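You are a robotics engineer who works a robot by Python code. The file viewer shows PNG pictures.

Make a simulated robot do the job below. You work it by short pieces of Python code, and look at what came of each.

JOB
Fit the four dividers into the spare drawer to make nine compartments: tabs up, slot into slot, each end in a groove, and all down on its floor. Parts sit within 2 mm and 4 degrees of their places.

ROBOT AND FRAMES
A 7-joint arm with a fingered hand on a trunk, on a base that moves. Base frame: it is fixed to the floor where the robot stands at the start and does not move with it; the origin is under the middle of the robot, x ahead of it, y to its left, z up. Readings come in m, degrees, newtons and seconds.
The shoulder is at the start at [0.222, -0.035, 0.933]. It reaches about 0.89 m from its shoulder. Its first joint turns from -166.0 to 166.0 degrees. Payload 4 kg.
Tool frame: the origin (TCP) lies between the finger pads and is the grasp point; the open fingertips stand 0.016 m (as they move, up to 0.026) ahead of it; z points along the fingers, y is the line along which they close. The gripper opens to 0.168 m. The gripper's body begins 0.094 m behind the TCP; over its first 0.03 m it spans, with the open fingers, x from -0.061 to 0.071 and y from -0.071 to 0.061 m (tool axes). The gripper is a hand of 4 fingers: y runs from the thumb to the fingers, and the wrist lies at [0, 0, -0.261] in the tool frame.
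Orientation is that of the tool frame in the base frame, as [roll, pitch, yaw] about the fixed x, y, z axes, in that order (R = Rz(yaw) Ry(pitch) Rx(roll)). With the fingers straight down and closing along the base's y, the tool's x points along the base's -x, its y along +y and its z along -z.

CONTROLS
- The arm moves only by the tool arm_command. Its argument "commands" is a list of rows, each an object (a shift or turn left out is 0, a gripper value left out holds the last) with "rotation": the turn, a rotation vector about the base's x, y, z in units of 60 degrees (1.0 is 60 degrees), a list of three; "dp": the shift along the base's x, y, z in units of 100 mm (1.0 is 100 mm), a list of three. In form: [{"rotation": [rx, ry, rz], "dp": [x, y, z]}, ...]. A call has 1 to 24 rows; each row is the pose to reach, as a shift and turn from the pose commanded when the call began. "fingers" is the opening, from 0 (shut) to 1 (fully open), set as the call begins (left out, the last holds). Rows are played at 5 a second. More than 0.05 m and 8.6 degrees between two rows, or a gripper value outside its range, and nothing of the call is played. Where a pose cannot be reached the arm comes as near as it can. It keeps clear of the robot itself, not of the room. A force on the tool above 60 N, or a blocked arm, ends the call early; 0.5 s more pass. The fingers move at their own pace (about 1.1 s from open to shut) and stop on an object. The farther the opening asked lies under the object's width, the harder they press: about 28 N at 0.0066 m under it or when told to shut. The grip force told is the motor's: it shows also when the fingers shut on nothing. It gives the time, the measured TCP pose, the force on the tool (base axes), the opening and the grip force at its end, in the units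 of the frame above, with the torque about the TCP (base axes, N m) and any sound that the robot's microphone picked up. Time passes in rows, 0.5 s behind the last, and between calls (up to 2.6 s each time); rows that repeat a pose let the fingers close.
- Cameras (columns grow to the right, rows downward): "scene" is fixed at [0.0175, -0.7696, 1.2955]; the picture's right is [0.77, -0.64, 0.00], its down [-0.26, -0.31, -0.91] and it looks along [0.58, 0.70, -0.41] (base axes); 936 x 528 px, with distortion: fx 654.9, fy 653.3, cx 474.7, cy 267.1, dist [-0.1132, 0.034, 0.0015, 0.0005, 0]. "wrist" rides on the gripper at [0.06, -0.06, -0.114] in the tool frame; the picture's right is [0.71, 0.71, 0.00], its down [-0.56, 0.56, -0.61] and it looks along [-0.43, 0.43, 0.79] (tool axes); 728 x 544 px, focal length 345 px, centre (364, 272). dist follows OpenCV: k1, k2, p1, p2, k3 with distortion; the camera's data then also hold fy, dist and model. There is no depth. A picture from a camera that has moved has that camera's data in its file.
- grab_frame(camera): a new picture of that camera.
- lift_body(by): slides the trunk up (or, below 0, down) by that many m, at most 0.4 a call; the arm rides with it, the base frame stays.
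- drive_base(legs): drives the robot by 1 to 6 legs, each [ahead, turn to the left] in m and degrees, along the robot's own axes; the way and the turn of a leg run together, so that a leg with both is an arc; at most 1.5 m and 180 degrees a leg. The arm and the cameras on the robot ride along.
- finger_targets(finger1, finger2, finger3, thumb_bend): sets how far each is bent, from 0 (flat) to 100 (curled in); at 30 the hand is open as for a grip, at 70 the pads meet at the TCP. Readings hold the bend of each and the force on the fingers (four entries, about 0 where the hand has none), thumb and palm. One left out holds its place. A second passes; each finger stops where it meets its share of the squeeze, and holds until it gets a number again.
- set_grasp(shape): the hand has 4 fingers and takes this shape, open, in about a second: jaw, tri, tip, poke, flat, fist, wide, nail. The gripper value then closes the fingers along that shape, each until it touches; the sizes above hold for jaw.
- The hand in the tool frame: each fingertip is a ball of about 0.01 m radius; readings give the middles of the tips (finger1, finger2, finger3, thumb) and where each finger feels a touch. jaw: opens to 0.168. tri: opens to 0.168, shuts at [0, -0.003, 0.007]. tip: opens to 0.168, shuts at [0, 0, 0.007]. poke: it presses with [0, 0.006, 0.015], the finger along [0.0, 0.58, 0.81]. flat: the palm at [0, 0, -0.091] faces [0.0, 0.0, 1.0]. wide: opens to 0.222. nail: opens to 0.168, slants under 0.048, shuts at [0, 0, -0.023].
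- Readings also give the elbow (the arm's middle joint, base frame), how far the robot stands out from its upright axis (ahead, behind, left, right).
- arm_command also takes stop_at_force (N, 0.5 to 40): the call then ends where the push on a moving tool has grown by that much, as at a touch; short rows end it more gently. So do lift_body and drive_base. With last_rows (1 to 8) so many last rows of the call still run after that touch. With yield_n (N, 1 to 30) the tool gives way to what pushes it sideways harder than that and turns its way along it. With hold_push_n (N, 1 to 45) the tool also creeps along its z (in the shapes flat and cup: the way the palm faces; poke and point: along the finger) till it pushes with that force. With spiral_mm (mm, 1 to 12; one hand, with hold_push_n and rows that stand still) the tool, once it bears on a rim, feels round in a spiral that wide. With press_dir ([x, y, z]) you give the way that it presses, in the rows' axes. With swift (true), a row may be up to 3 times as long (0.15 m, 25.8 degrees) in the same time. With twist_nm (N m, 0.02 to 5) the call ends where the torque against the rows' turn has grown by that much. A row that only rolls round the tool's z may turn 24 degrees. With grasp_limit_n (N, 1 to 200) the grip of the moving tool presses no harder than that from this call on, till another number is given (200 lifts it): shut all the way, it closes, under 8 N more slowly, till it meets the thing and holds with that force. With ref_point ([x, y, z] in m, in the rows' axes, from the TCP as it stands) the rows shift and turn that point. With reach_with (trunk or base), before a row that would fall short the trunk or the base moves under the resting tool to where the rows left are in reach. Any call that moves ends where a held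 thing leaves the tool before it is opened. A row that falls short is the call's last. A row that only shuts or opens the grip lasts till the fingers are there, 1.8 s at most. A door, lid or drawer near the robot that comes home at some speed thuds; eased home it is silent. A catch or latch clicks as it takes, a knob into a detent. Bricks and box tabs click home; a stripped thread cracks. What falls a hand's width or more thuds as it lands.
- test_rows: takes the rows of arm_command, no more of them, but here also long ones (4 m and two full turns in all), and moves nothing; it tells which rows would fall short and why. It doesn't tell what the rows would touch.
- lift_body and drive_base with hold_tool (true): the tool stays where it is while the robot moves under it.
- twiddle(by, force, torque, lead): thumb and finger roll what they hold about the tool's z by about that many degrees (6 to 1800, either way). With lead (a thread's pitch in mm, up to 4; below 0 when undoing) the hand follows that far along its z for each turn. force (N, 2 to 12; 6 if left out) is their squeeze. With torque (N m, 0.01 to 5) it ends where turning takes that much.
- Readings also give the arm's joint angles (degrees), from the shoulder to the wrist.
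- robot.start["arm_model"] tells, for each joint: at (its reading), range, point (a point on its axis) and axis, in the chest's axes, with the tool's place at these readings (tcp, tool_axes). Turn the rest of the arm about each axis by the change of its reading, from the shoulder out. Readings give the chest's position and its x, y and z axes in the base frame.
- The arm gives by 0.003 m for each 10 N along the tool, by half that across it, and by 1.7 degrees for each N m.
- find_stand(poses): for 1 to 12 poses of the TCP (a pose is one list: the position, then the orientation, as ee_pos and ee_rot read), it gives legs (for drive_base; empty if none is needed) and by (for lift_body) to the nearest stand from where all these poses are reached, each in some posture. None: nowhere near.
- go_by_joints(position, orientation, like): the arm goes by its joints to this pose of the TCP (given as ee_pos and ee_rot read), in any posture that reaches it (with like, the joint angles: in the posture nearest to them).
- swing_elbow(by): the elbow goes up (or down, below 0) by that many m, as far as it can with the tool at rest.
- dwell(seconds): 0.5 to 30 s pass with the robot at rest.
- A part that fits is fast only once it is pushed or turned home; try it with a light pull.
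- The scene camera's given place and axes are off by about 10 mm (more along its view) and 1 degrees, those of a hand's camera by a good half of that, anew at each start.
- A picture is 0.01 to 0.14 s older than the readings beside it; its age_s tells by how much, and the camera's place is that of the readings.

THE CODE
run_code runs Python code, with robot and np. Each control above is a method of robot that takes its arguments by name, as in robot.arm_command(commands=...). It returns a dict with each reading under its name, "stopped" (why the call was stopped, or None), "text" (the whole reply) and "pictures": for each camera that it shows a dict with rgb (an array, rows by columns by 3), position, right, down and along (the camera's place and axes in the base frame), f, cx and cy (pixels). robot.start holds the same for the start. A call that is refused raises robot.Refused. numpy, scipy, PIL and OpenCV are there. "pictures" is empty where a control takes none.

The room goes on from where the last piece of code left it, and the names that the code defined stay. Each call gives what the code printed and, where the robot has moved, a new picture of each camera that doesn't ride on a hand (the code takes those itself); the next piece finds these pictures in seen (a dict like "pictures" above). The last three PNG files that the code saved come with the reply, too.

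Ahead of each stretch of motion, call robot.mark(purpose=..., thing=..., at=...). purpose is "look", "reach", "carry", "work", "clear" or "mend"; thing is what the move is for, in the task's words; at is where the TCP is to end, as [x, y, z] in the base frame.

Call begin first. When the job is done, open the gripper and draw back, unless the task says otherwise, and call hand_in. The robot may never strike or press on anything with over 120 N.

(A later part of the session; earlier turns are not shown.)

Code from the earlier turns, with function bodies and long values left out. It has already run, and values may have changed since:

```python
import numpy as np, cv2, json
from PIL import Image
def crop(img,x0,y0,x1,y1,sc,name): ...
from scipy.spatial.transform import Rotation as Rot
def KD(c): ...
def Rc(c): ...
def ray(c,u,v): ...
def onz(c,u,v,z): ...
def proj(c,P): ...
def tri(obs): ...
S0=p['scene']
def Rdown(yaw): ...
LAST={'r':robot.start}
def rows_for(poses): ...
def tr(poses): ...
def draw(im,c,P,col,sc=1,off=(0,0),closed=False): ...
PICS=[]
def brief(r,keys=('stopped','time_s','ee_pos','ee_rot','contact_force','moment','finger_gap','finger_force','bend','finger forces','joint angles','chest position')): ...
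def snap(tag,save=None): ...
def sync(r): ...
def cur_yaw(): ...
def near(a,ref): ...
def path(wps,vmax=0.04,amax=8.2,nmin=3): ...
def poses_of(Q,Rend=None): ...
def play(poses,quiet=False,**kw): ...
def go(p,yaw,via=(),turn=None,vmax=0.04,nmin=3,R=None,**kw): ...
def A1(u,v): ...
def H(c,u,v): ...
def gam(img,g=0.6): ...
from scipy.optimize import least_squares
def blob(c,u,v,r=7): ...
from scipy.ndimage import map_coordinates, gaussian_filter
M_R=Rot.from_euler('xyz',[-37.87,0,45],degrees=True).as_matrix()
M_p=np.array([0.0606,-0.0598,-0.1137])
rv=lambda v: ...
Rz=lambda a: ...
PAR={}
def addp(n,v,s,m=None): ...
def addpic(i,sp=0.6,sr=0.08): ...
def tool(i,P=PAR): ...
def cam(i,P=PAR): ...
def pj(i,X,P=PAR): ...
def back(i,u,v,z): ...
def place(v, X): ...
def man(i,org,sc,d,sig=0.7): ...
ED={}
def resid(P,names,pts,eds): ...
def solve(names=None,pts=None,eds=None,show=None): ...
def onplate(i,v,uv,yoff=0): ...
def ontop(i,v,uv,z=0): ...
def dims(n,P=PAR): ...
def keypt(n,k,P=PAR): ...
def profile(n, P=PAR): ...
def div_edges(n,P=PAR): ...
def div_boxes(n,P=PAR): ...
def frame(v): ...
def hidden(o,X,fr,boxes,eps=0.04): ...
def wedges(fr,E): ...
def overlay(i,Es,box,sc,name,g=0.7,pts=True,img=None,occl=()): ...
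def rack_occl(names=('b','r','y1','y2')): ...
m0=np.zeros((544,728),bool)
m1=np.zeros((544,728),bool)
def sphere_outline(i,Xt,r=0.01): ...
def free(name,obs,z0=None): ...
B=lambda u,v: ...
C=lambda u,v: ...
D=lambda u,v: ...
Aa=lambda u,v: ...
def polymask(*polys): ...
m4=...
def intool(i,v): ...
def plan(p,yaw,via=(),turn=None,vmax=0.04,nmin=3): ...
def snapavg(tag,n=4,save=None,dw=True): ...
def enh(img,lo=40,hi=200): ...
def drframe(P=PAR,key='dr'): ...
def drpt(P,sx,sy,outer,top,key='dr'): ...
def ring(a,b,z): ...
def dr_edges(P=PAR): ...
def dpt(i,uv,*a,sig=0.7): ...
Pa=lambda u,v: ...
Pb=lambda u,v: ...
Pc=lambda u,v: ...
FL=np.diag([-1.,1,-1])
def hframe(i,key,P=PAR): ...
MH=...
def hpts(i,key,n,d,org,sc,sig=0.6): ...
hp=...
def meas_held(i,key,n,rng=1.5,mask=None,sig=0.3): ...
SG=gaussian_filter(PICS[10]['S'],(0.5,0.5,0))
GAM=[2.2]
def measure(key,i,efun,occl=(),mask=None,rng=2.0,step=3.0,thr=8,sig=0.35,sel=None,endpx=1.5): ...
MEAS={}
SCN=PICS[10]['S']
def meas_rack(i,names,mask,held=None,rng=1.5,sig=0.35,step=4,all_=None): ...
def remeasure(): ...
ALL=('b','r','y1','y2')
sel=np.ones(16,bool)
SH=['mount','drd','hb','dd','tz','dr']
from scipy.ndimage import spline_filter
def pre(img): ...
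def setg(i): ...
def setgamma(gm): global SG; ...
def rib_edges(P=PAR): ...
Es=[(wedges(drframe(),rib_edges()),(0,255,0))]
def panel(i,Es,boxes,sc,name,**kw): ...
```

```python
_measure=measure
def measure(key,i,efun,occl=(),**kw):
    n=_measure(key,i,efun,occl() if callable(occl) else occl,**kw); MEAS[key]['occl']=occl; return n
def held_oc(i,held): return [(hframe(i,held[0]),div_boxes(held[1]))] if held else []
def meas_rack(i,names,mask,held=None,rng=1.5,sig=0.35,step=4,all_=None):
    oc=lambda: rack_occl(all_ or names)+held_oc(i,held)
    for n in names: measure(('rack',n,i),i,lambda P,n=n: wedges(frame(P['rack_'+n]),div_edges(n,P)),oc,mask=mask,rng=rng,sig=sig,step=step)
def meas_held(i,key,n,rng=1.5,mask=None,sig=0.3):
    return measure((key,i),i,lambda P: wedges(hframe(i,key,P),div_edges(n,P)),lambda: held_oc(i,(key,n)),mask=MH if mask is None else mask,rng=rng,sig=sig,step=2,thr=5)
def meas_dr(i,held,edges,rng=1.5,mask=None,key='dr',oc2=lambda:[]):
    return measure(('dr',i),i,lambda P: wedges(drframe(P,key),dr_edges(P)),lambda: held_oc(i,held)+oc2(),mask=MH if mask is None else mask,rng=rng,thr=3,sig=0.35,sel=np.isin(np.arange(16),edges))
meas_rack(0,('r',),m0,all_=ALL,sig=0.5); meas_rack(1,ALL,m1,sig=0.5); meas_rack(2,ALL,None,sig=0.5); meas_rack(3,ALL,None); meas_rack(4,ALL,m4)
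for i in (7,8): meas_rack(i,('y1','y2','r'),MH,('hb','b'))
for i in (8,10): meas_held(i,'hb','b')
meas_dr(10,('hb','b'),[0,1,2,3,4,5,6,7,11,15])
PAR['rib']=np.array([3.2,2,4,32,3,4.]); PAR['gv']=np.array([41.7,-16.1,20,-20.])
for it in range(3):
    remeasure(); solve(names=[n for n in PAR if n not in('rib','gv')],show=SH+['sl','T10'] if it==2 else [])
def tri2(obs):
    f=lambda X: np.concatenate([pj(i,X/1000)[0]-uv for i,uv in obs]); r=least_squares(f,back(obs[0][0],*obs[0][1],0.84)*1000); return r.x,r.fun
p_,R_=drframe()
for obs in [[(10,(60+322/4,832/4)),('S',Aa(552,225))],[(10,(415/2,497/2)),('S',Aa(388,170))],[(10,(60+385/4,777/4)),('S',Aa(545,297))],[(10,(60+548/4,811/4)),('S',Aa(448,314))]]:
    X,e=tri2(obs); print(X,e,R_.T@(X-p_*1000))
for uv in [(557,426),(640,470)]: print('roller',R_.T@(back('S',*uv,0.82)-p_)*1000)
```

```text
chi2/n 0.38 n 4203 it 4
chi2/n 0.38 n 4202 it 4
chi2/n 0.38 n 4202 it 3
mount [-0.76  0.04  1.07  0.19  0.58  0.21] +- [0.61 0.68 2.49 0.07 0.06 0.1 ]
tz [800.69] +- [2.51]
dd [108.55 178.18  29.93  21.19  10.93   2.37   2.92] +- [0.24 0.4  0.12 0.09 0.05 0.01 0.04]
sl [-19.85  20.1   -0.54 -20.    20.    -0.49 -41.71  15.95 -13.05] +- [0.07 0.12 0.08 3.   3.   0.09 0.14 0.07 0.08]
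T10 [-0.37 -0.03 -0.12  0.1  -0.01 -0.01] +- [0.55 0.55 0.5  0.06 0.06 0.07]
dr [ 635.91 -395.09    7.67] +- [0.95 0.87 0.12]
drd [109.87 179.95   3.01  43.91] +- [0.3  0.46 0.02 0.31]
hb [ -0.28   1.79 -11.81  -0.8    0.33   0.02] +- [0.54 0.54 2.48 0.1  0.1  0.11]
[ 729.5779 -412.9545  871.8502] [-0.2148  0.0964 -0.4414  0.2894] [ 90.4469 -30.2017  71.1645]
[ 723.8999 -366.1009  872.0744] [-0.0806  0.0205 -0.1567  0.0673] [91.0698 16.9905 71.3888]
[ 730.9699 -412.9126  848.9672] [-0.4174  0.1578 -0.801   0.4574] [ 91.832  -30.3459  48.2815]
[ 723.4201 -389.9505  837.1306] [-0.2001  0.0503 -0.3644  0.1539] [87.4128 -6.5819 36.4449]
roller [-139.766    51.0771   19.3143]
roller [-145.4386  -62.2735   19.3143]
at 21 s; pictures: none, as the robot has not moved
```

```python
def tool_ray(u,v):
    m=PAR['mount']; o=(M_p*1000+m[:3]); d=rv(m[3:])@M_R@np.array([(u-364)/345.1,(v-272)/345.1,1]); return o,d/np.linalg.norm(d)
def on_tool(u,v,ax,val):
    o,d=tool_ray(u,v); return o+d*(val-o[ax])/d[ax]
for y in (-10,-13):
    print('y',y)
    for n,uv in dict(b4=(1402,319),b6=(1365,325),b24=(1289,342),b25=(1272,347),b30=(1245,355)).items(): print('  ',n,on_tool(uv[0]/2,uv[1]/2,1,y))
    for n,uv in dict(f2_70=(957,793),th_70=(540,495),th30=(232,355)).items(): print('  ',n,on_tool(uv[0]/2,uv[1]/2,0,-y))
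for uv in [(1245,380),(1275,420),(1270,315),(1325,280),(1365,140),(1380,95),(1400,0)]: print(uv,on_tool(uv[0]/2,uv[1]/2,1,0))
dF=lambda X: R_.T@(X-p_)*1000
crop(np.round(SCN).astype(np.uint8),620,300,730,375,12,'a.png')
crop(gam(PICS[10]['rgb'],0.7),120,170,240,285,9,'b.png')
crop(np.round(SCN).astype(np.uint8),530,140,680,330,6,'c.png')
```

```text
y -10
   b4 [ 83.3727 -10.     -60.3607]
   b6 [ 81.8929 -10.     -58.7244]
   b24 [ 78.1763 -10.     -55.4587]
   b25 [ 77.1867 -10.     -54.7895]
   b30 [ 75.5434 -10.     -53.6875]
   f2_70 [ 10.      48.7044 -40.6743]
   th_70 [ 10.     -42.8229 -40.3996]
   th30 [ 10.     -74.6741 -50.8952]
y -13
   b4 [ 81.954  -13.     -63.5117]
   b6 [ 80.5634 -13.     -61.9742]
   b24 [ 77.0708 -13.     -58.9053]
   b25 [ 76.1409 -13.     -58.2764]
   b30 [ 74.5966 -13.     -57.2409]
   f2_70 [ 13.      42.1757 -45.0053]
   th_70 [ 13.     -43.8424 -44.7471]
   th30 [ 13.     -73.7764 -54.611 ]
(1245, 380) [ 76.7597   0.     -45.1533]
(1275, 420) [ 75.4133   0.     -52.3018]
(1270, 315) [ 83.2032  -0.     -38.6506]
(1325, 280) [ 88.5171   0.     -38.9815]
(1365, 140) [103.5201   0.     -22.3038]
(1380, 95) [108.9981  -0.     -16.5374]
(1400, 0) [121.6957   0.      -1.2828]
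at 21 s; pictures: a.png, b.png, c.png
```

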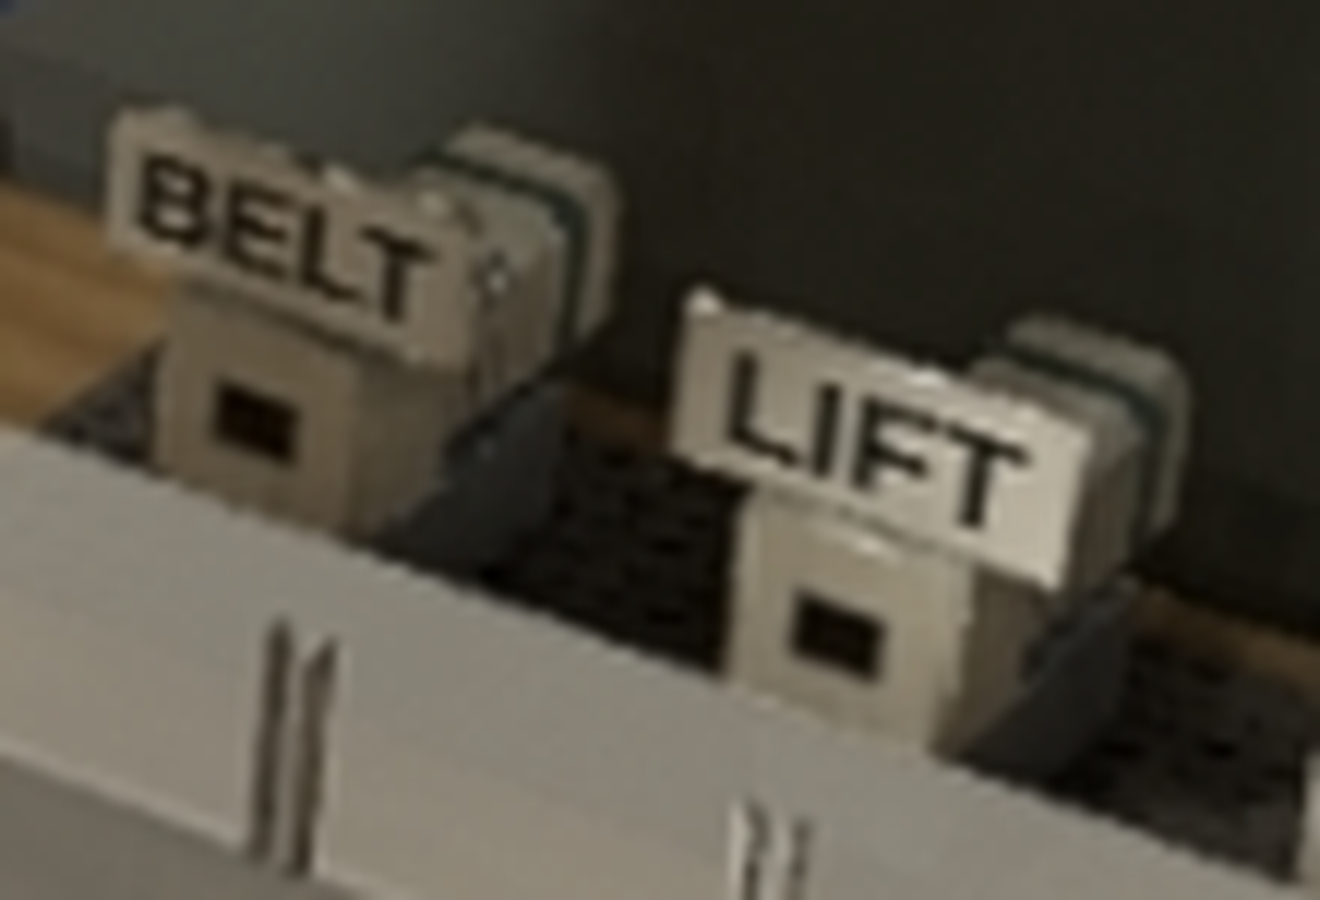

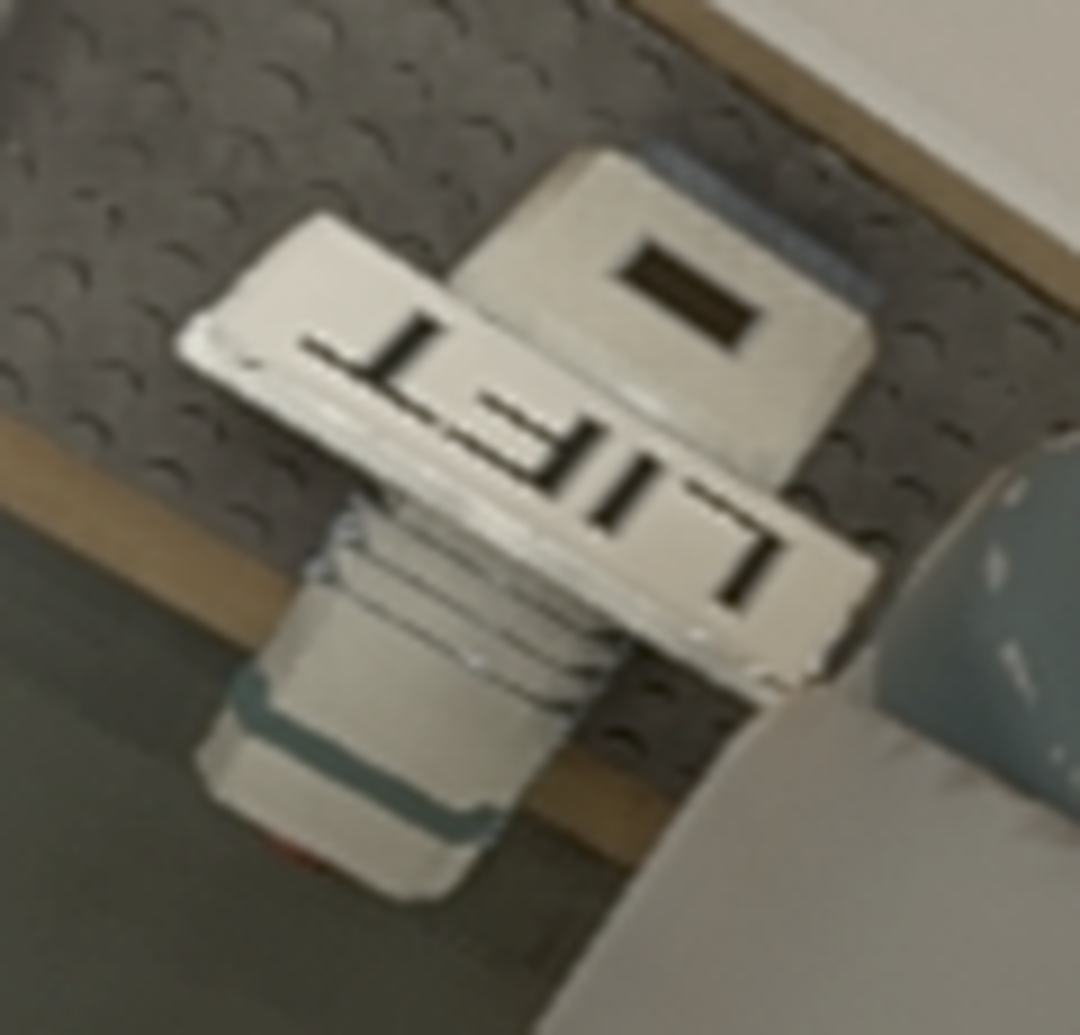

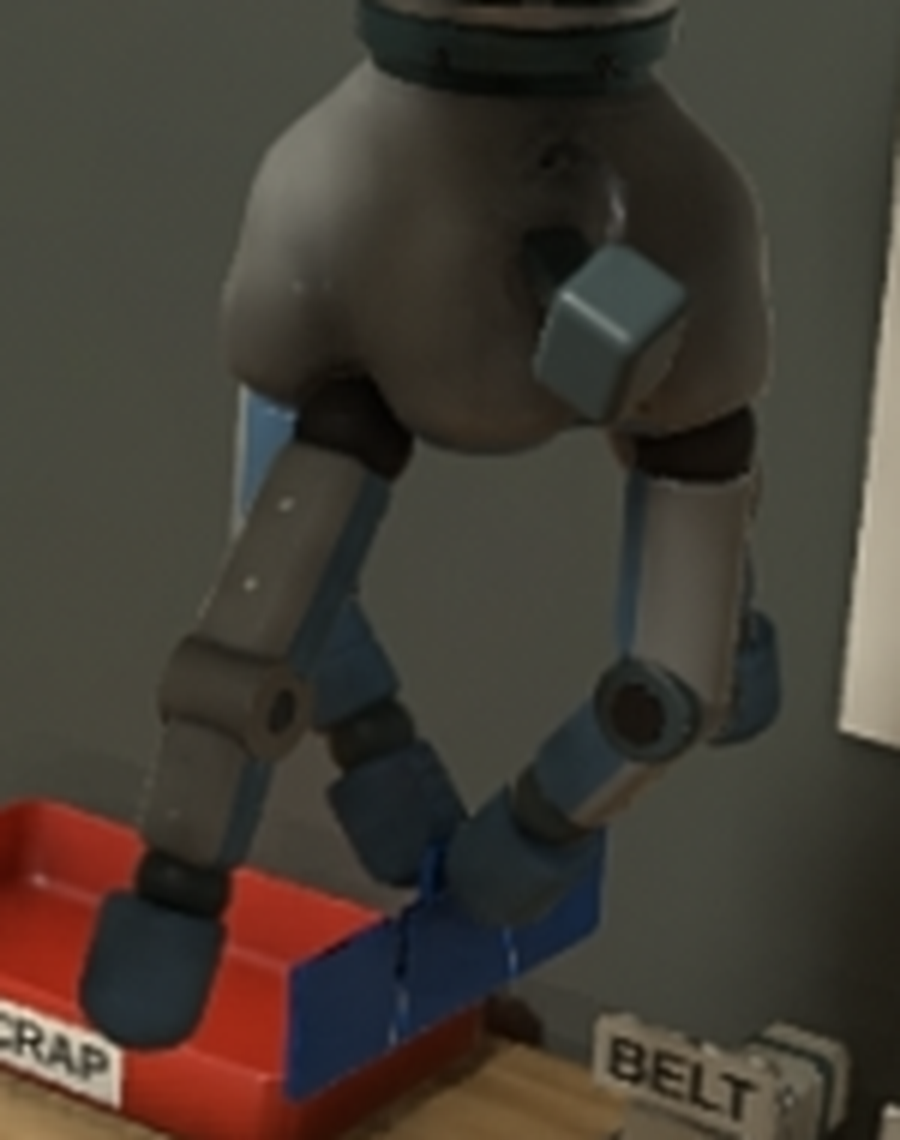

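```python
Wb=lambda u,v:(120+u/9,170+v/9); Sa=lambda u,v:(620+u/12,300+v/12)
out={}
for n,a,b in [('rearR',(195,770),(1185,375)),('rearL',(430,900),(1030,315)),('bandR',(235,690),(1160,420)),('labR',(178,345),(1097,430)),('labL',(790,700),(700,290))]:
    X,e=tri2([(10,Wb(*a)),('S',Sa(*b))]); out[n]=X; print(n,dF(X/1000),e)
for n,b in [('rearR',(615,185)),('rearL',(470,125)),('bandR',(585,225)),('labR',(485,200)),('labL',(115,110))]: print('BELT',n,dF(back('S',*Sa(*b),out[n][2]/1000)))
print('wall',dF(back(10,0,540/2,0.8)),dF(back(10,195/2,425/2,0.8007)))
```

```text
rearR [153.8518 -19.0792  45.8218] [-0.0738  0.0392 -0.1315  0.0988]
rearL [156.0129   2.3646  44.6762] [-0.5126  0.2322 -0.8916  0.5897]
bandR [145.0384 -19.8501  43.7411] [-0.1405  0.0695 -0.2511  0.178 ]
labR [ 92.7467 -30.882   69.1128] [-0.2281  0.1031 -0.4649  0.3064]
labL [91.072  16.7432 70.8089] [-0.3965  0.1009 -0.7702  0.3302]
BELT rearR [155.1192  55.1141  45.8218]
BELT rearL [160.3232  77.4576  44.6762]
BELT bandR [146.8741  54.7894  43.7411]
BELT labR [99.7849 46.8587 69.1128]
BELT labL [89.3296 90.0295 70.8089]
wall [ 311.3161 -124.7981   -0.6857] [179.6546 -71.1673   0.0143]
at 21 s; pictures: none, as the robot has not moved
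```

```python
def tool_for(key,xy,zbot,dyaw=0,dkey='dr',pitch=0):
    """tool pose that puts the held divider's middle at xy (drawer frame, mm), bottom edge zbot mm over the table"""
    p,R=drframe(PAR,dkey); Rd=R@Rz(dyaw)@rv([0,pitch,0]); pd=p+R@np.array([xy[0],xy[1],zbot])/1000+Rd@np.array([0,0,PAR['dd'][2]])/1000
    fp,fR=frame(PAR[key]); Rt=Rd@(FL@fR).T
    return pd-Rt@FL@fp,Rot.from_matrix(Rt)
def goto(p,R,**kw):
    return go(p,R.as_euler('xyz',degrees=True)[2],R=R,**kw)
r=robot.finger_targets(finger1=0,finger3=0); LAST['r']=r; brief(r); print(r['fingertips'],r.get('touch'))
if min(r['finger forces'][1],r['finger forces'][4])>3:
    pt,Rt=tool_for('hb',(0,41.7),56); print(pt,Rt.as_euler('xyz',degrees=True))
    r=goto(pt,Rt,vmax=0.02); print(r['fingertips'])
    i=snapavg('V2 blue',save='a.png'); setg(i)
```

```text
{'stopped': None, 'time_s': 21.6, 'ee_pos': [0.6082, -0.3313, 0.9648], 'ee_rot': [180.0, 0.0, -175.9], 'contact_force': [0.3, -0.3, -0.4], 'moment': [0.04, 0.0, 0.0], 'finger_gap': 0.1118, 'finger_force': 5.3, 'bend': [4.0, 70.0, 5.0, 70.0], 'finger forces': [0.0, 5.5, 0.0, 0.0, 5.5, 0.0], 'joint angles': [67.5, -82.5, 49.2, 40.9, -65.1, 90.0, -48.7], 'chest position': [0.1345, -0.0411, 1.0458]}
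[[0.1256, -0.0004, -0.0136], [-0.0001, 0.0082, 0.007], [-0.1237, 0.0003, -0.0143], [-0.0006, -0.0069, 0.0077]] [None, [0.0005, 0.0029, 0.0065], None, [-0.0005, -0.0006, 0.0078]]
[ 0.6308 -0.3557  0.8984] [ 179.202     0.33   -172.3554]
{'stopped': None, 'time_s': 23.2, 'ee_pos': [0.6283, -0.3554, 0.8986], 'ee_rot': [179.0, 0.2, -172.4], 'contact_force': [1.0, 0.1, 0.8], 'moment': [0.0, 0.03, -0.01], 'finger_gap': 0.1117, 'finger_force': 5.7, 'bend': [4.0, 70.0, 5.0, 70.0], 'finger forces': [0.1, 5.7, 0.0, 0.0, 5.7, 0.0], 'joint angles': [68.1, -80.5, 64.3, 26.3, -67.8, 89.0, -52.0], 'chest position': [0.1346, -0.0412, 1.0458]}
EXTRA ['touch: [-, [-0.0001, 0.0025, 0.0064], -, [0.0, 0.0009, 0.007]]', "joints allow a turn about the tool's z of: [280.0, -130.0]"]
[[0.1256, -0.0004, -0.0136], [-0.0003, 0.0099, 0.0068], [-0.1237, 0.0003, -0.0143], [0.0004, -0.0057, 0.0078]]
{'ee_pos': [0.6281, -0.3555, 0.8987], 'ee_rot': [179.1, 0.3, -172.4], 'mean force': [-0.14, -0.14, -0.03], 'bend': [4.0, 70.0, 5.0, 70.0], 'finger forces': [0.0, 5.7, 0.1, 0.1, 5.7, 0.1]}
pic 11 V2 blue
at 24 s; pictures: scene, a.png
```

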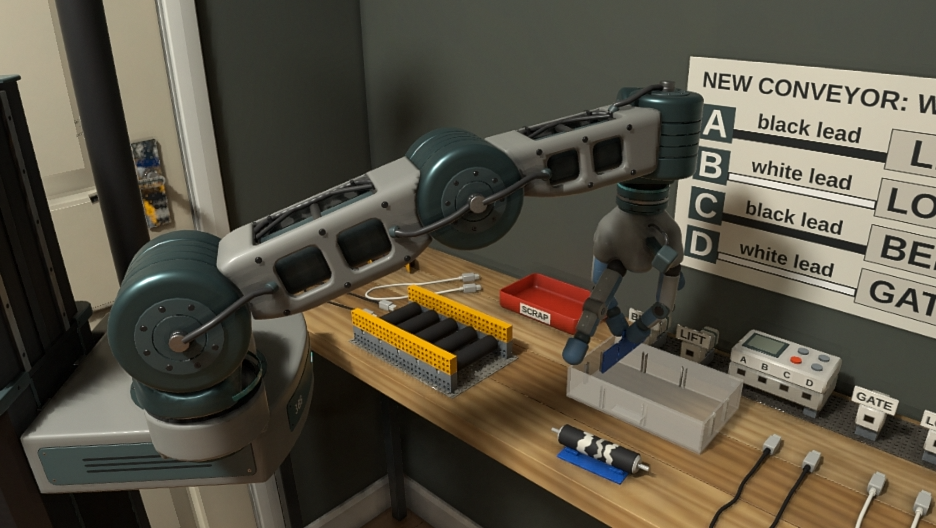

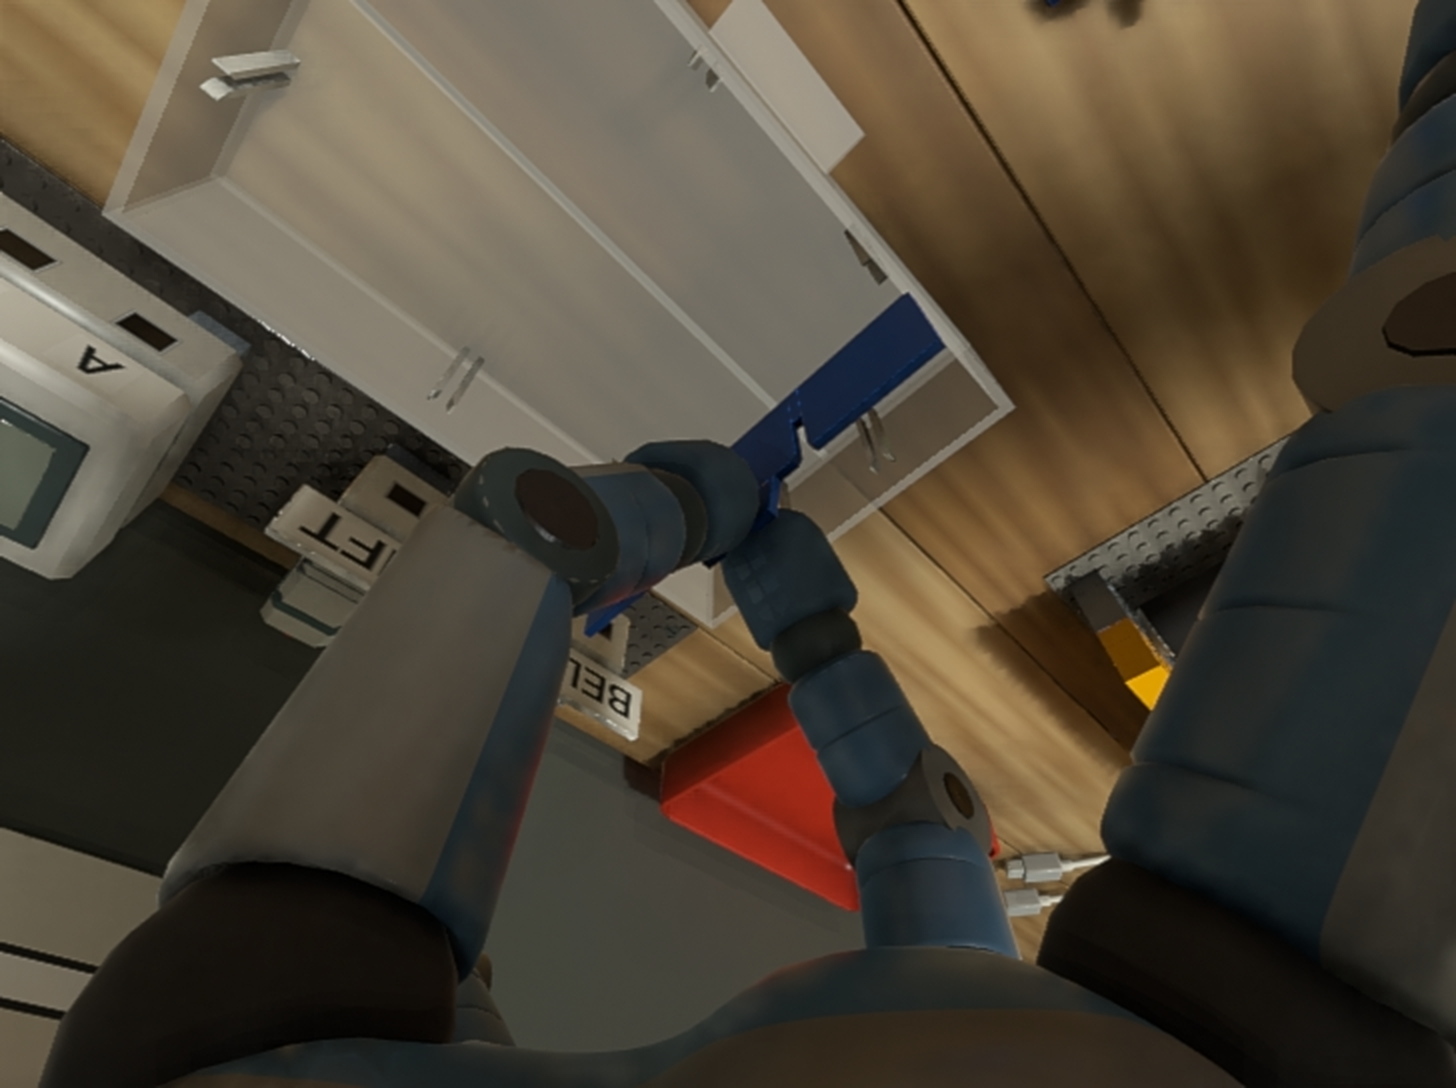

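```python
MH2=polymask([(0,544),(205,245),(240,215),(300,224),(355,214),(385,235),(386,252),(412,252),(500,400),(520,544),(410,544),(385,350),(356,290),(325,296),(292,310),(240,544)],[(728,0),(690,0),(635,180),(545,410),(530,420),(728,544)])
def coarse(names,meas,rngs=(4,2.5,1.5,1.5),show=None,pts=()):
    for k,rg in enumerate(rngs):
        keys=meas(rg); solve(names=names,pts=list(pts),eds=[ED[q] for q in keys if q in ED],show=(show if k==len(rngs)-1 else []))
def rel(i,key,n,dkey='dr'):
    fr=hframe(i,key); p,R=drframe(PAR,dkey); L,H=dims(n)[:2]
    f=lambda X: R.T@(fr[0]+fr[1]@np.array(X)/1000-p)*1000
    print(' bottom ends',f((-L/2,0,-H)),f((L/2,0,-H)),' top mid',f((0,0,0)),' rot',Rot.from_matrix(R.T@fr[1]).as_euler('xyz',degrees=True))
    return f((0,0,-H))
addp('hb11',PAR['hb']+[0,2,0,0,0,0],[3,3,3,2,2,2])
overlay(11,[(wedges(drframe(),dr_edges()),(0,255,0)),(wedges(hframe(11,'hb11'),div_edges('b')),(255,255,0))],(280,100,520,330),6,'a.png',g=0.8,pts=False)
def mm(rg): meas_dr(11,('hb11','b'),[0,1,2,3,4,5,6,7],rng=rg,mask=MH2); return [('dr',11)]
coarse(['T11'],mm,(2,1.5,1.5))
def mm(rg): meas_held(11,'hb11','b',rng=rg,mask=MH2); return [('hb11',11)]
coarse(['hb11'],mm,(2,1.5,1.5))
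rel(11,'hb11','b')
overlay(11,[(wedges(drframe(),dr_edges()),(0,255,0)),(wedges(drframe(),rib_edges()),(0,255,255)),(wedges(hframe(11,'hb11'),div_edges('b')),(255,255,0))],(280,100,520,330),6,'b.png',g=0.8)
```

```text
chi2/n 0.43 n 429 it 6
chi2/n 0.20 n 514 it 3
chi2/n 0.16 n 513 it 1
T11 [ 0.27 -1.38  0.45  0.17 -0.02 -0.04] +- [0.03 0.06 0.03 0.04 0.03 0.02]
chi2/n 2.03 n 254 it 9
chi2/n 1.41 n 239 it 6
chi2/n 1.35 n 241 it 5
hb11 [ -0.05   3.59 -11.99  -1.11   0.39  -0.7 ] +- [0.04 0.09 0.17 0.07 0.14 0.08]
 bottom ends [-56.934   43.4283  56.4045] [51.5984 41.7509 56.3076]  top mid [-2.6407 42.6151 86.2876]  rot [-0.0496  0.0511 -0.8855]
at 24 s; pictures: a.png, b.png
```

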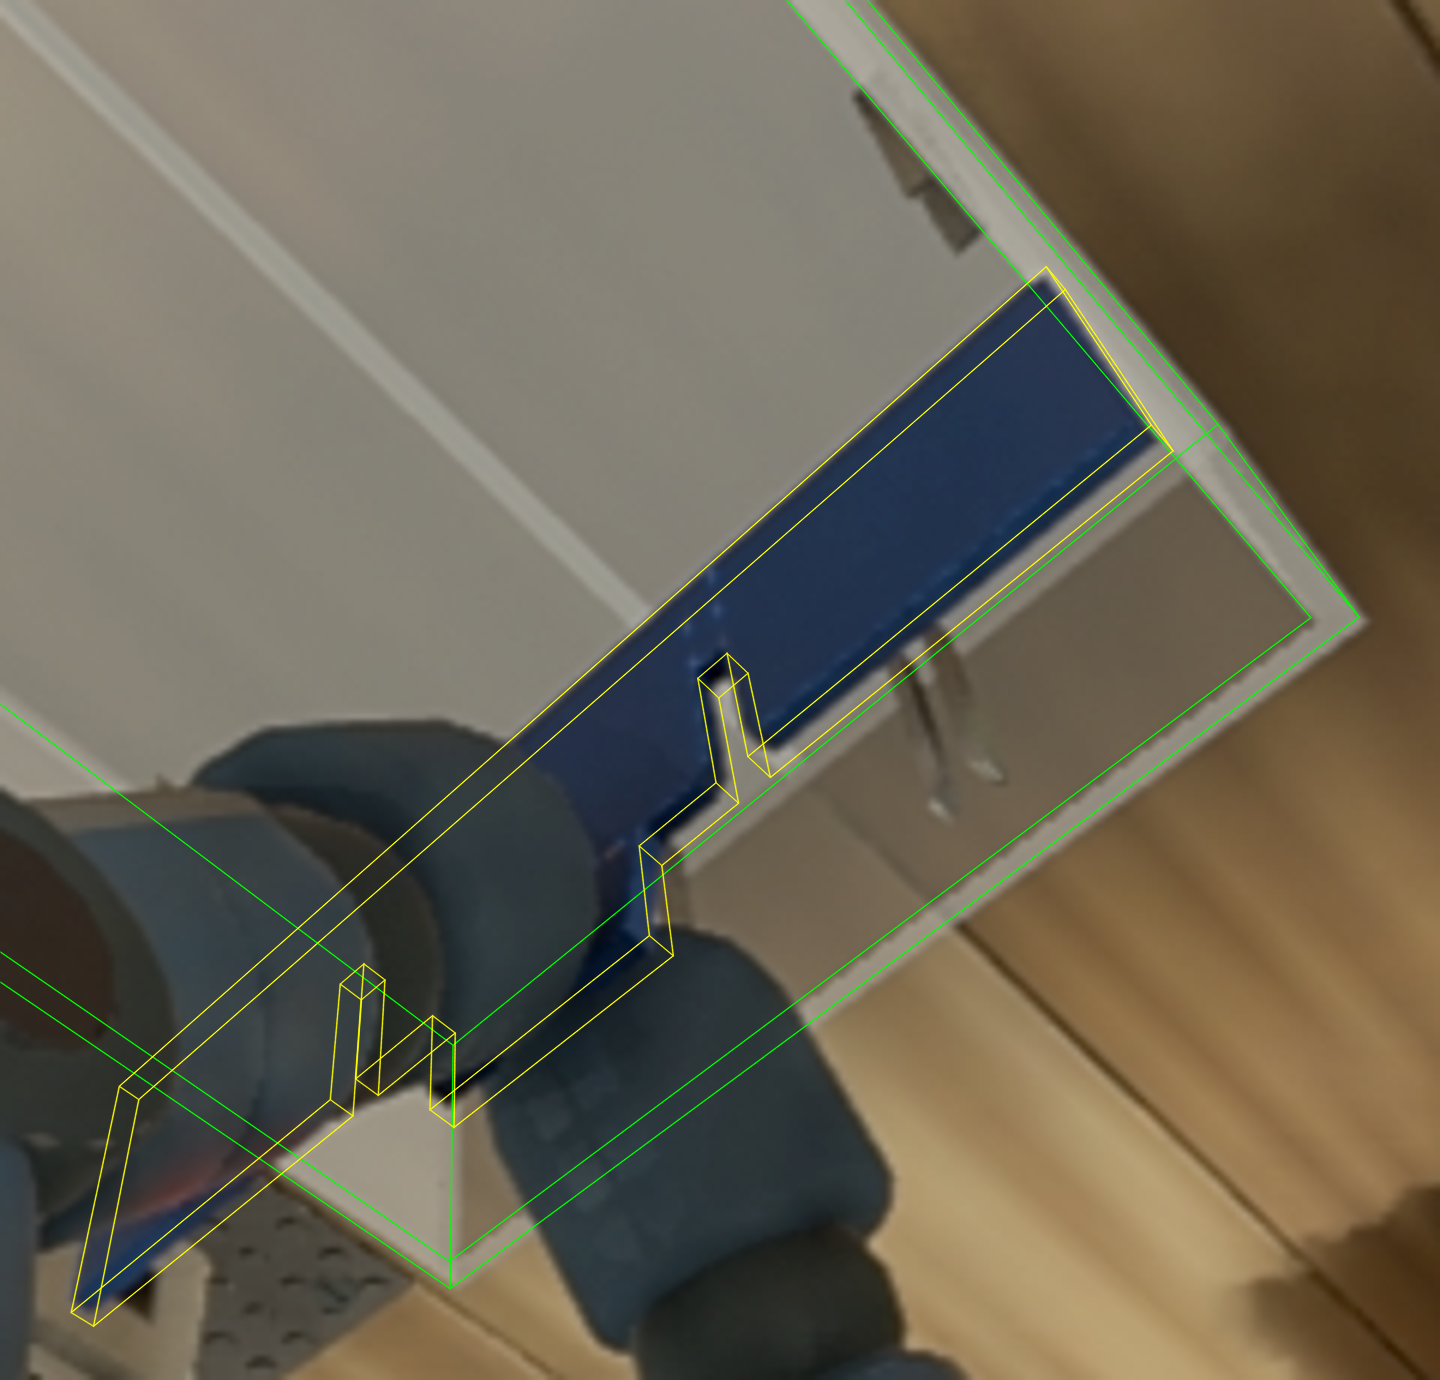

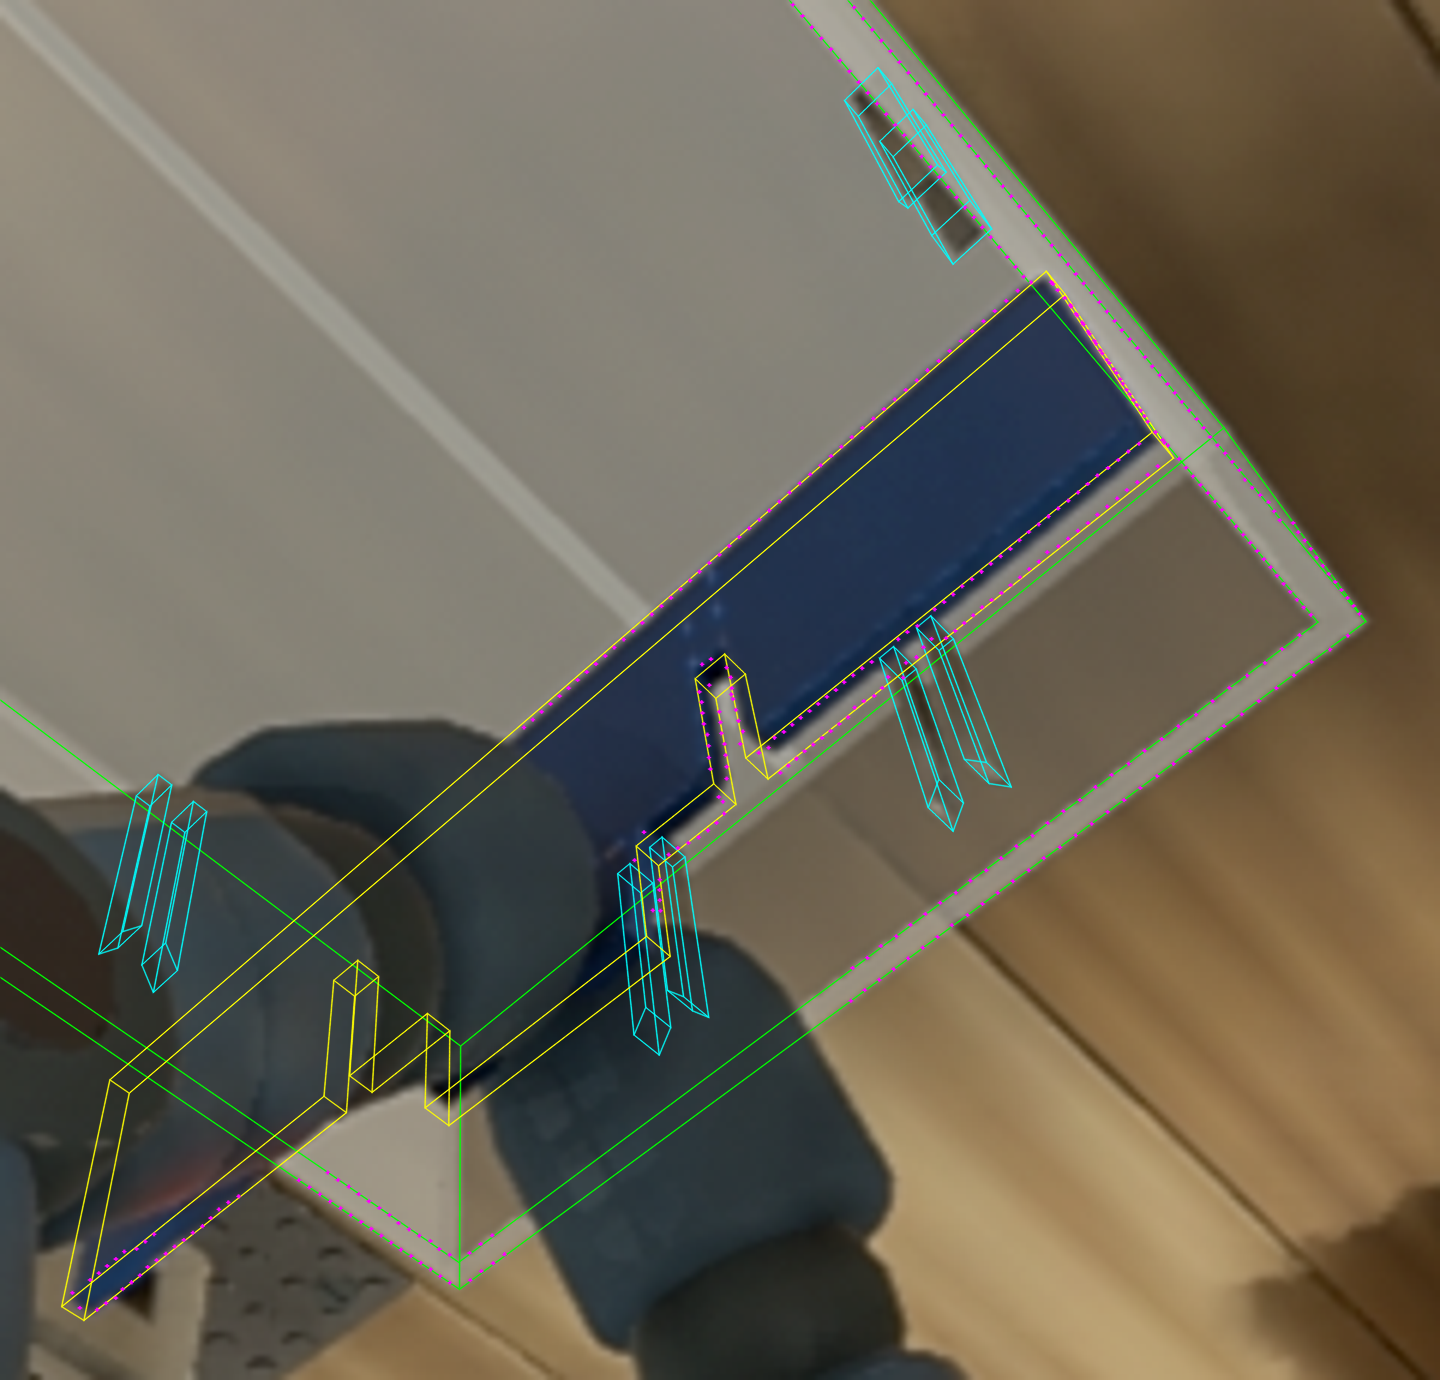

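```python
def chroma(n,rgb):  # rgb in 0..255
    r,g,b=rgb[...,0],rgb[...,1],rgb[...,2]; s=r+g+b+12
    return {'b':(b-r)/s,'r':(r-g)/s*1.0,'y':(r+g-2*b)/s*0.8}[n[0]]
def hits(i,uv,fr,boxes):
    p,R=cam(i)
    if i=='S':
        K,Dd=KD(S0); nn=cv2.undistortPoints((uv-.5)[:,None].astype(float),K,Dd)[:,0]; d=np.c_[nn,np.ones(len(uv))]@R.T
    else: d=np.c_[(uv[:,0]-364)/345.1,(uv[:,1]-272)/345.1,np.ones(len(uv))]@R.T
    return hidden(p,p+d*3+1e-9,fr,boxes,eps=-0.002)
def sil(key,i,frf,n,mask=None,rng=2.0,step=1.5,sig=0.25,occl=lambda:[],cthr=0.04,img=None):
    efun=lambda P: wedges(frf(P),div_edges(n,P))
    E=efun(PAR); a=pj(i,E[:,0]); b=pj(i,E[:,1]); ln=np.linalg.norm(b-a,axis=1); id_=[];fr=[]
    for k in range(len(E)):
        if ln[k]<3.5 or ln[k]>3000: continue
        st=step if ln[k]<40 else 2*step
        m_=max(1,int((ln[k]-3)/st)+1); m=min(1.5/ln[k],0.5); id_+=[k]*m_; fr+=list(m+(1-2*m)*(np.arange(m_)+.5)/m_)
    id_=np.array(id_); fr=np.array(fr)[:,None]; X=E[id_,0]*(1-fr)+E[id_,1]*fr; uv=pj(i,X)
    tg=((b-a)/ln[:,None])[id_]; nr=np.c_[-tg[:,1],tg[:,0]]; F=frf(PAR); bx=div_boxes(n)
    hp,hm=hits(i,uv+0.08*nr,F,bx),hits(i,uv-0.08*nr,F,bx); nr=nr*np.where(hp,-1,1)[:,None]   # points outward
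    g=(SG if i=='S' else PICS[i]['g']) if img is None else img; hh,ww=g.shape[:2]
    ok=(hp!=hm)&~hits(i,uv+2*nr,F,bx)&(uv[:,0]>5)&(uv[:,0]<ww-5)&(uv[:,1]>5)&(uv[:,1]<hh-5)
    for f_,b_ in occl(): ok&=~hidden(cam(i)[0],X,f_,b_)
    if mask is not None: ok&=~mask[np.clip(uv[:,1].astype(int),0,hh-1),np.clip(uv[:,0].astype(int),0,ww-1)]
    if not ok.any(): ED.pop(key,None); return 0
    id_,fr,uv,nr,tg=id_[ok],fr[ok],uv[ok],nr[ok],tg[ok]
    s=np.arange(-rng-2,rng+2.01,0.25); Q=uv[:,None]+s[None,:,None]*nr[:,None]-.5; prof=0
    for w in (-.7,0,.7): prof=prof+np.stack([map_coordinates(g[:,:,ch],[Q[...,1]+w*tg[:,1:2],Q[...,0]+w*tg[:,0:1]],order=3,mode='nearest',prefilter=False) for ch in range(3)],-1)/3
    prof=np.maximum(prof,1e-5); C=chroma(n,255*prof**(1/2.2)); dC=C[:,:-4]-C[:,4:]; sc=s[2:-2]
    j0=np.where(np.abs(sc)<=rng+.5,dC,-1).argmax(1); r_=np.arange(len(j0)); good=dC[r_,j0]>cthr
    G=np.linalg.norm((prof[:,3:-1]-prof[:,1:-3])*prof.mean(1,keepdims=True)**(1/2.2-1),axis=2)
    jj=np.arange(G.shape[1])[None]; j=np.where((np.abs(jj-j0[:,None])<=4)&(jj>0)&(jj<G.shape[1]-1),G,-1).argmax(1)
    g0,g1,g2=G[r_,j-1],G[r_,j],G[r_,j+1]; good&=(g1>=g0)&(g1>=g2)
    off=sc[j]+0.125*(g0-g2)/np.minimum(g0-2*g1+g2,-1e-9); m=(uv+off[:,None]*nr)[good]; id_,fr,nr=id_[good],fr[good],nr[good]
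    def f(P):
        E=efun(P); return E[id_,0]*(1-fr)+E[id_,1]*fr
    if good.any(): ED[key]=(i,f,m,nr,sig)
    else: ED.pop(key,None)
    SIL[key]=dict(key=key,i=i,frf=frf,n=n,mask=mask,rng=min(rng,1.5),step=step,sig=sig,occl=occl,cthr=cthr,img=img); MEAS.pop(key,None)
    return int(good.sum())
SIL={}
def remeasure():
    for kw in list(MEAS.values()): measure(**kw)
    for kw in list(SIL.values()): sil(**kw)
def sil_held(i,key,n,rng=1.5,mask=None,**kw): return sil((key,i),i,lambda P: hframe(i,key,P),n,mask=MH2 if mask is None else mask,rng=rng,**kw)
def mm(rg): sil_held(11,'hb11','b',rng=rg); return [('hb11',11)]
coarse(['hb11'],mm,(4,2,1.5))
def mm(rg): sil_held(10,'hb','b',rng=rg,mask=MH); return [('hb',10)]
coarse(['hb'],mm,(2,1.5))
FREE=lambda: [n for n in PAR if n not in('rib','gv')]
for it in range(2):
    remeasure(); solve(names=FREE(),show=SH+['sl','T10','T11','hb11'] if it==1 else [])
rel(11,'hb11','b')
overlay(11,[(wedges(drframe(),dr_edges()),(0,255,0)),(wedges(drframe(),rib_edges()),(0,255,255)),(wedges(hframe(11,'hb11'),div_edges('b')),(255,255,0))],(280,100,520,330),6,'b.png',g=0.8)
```

```text
chi2/n 0.57 n 75 it 12
chi2/n 0.76 n 77 it 2
chi2/n 0.40 n 75 it 1
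hb11 [ -0.06   3.54 -13.36   0.78   0.04  -0.09] +- [0.08 0.11 0.22 0.08 0.18 0.09]
chi2/n 0.75 n 107 it 4
chi2/n 0.73 n 108 it 2
hb [ -0.15   1.76 -11.92  -0.29   0.27   0.02] +- [0.03 0.05 0.12 0.06 0.1  0.05]
chi2/n 0.34 n 4639 it 5
chi2/n 0.35 n 4630 it 4
mount [-0.68 -0.3   0.43  0.11  0.54  0.22] +- [0.58 0.62 1.93 0.05 0.05 0.09]
tz [801.65] +- [1.94]
dd [108.6  178.26  29.94  21.08  10.94   2.37   2.97] +- [0.23 0.38 0.12 0.09 0.05 0.01 0.05]
sl [-20.03  19.98  -0.7  -20.    20.    -0.57 -41.72  15.96 -13.2 ] +- [0.06 0.12 0.08 3.   3.   0.09 0.14 0.07 0.08]
T10 [-0.43  0.58 -0.26  0.07  0.    0.01] +- [0.4  0.41 0.42 0.06 0.05 0.06]
dr [ 635.86 -394.49    7.66] +- [0.77 0.72 0.1 ]
drd [109.79 179.76   3.02  43.71] +- [0.27 0.42 0.01 0.29]
hb [ -0.03   1.71 -11.2   -0.76   0.42   0.05] +- [0.52 0.51 1.91 0.1  0.1  0.1 ]
T11 [ 0.19 -0.58  0.29  0.11 -0.04 -0.02] +- [0.42 0.42 0.34 0.05 0.05 0.06]
hb11 [  0.06   3.34 -12.51   0.9    0.14  -0.02] +- [0.52 0.52 1.91 0.12 0.16 0.12]
 bottom ends [-56.731   43.7318  54.5177] [51.8637 43.3776 54.9162]  top mid [-2.5467 42.567  84.6369]  rot [ 1.8913 -0.2103 -0.1869]
at 24 s; pictures: b.png
```

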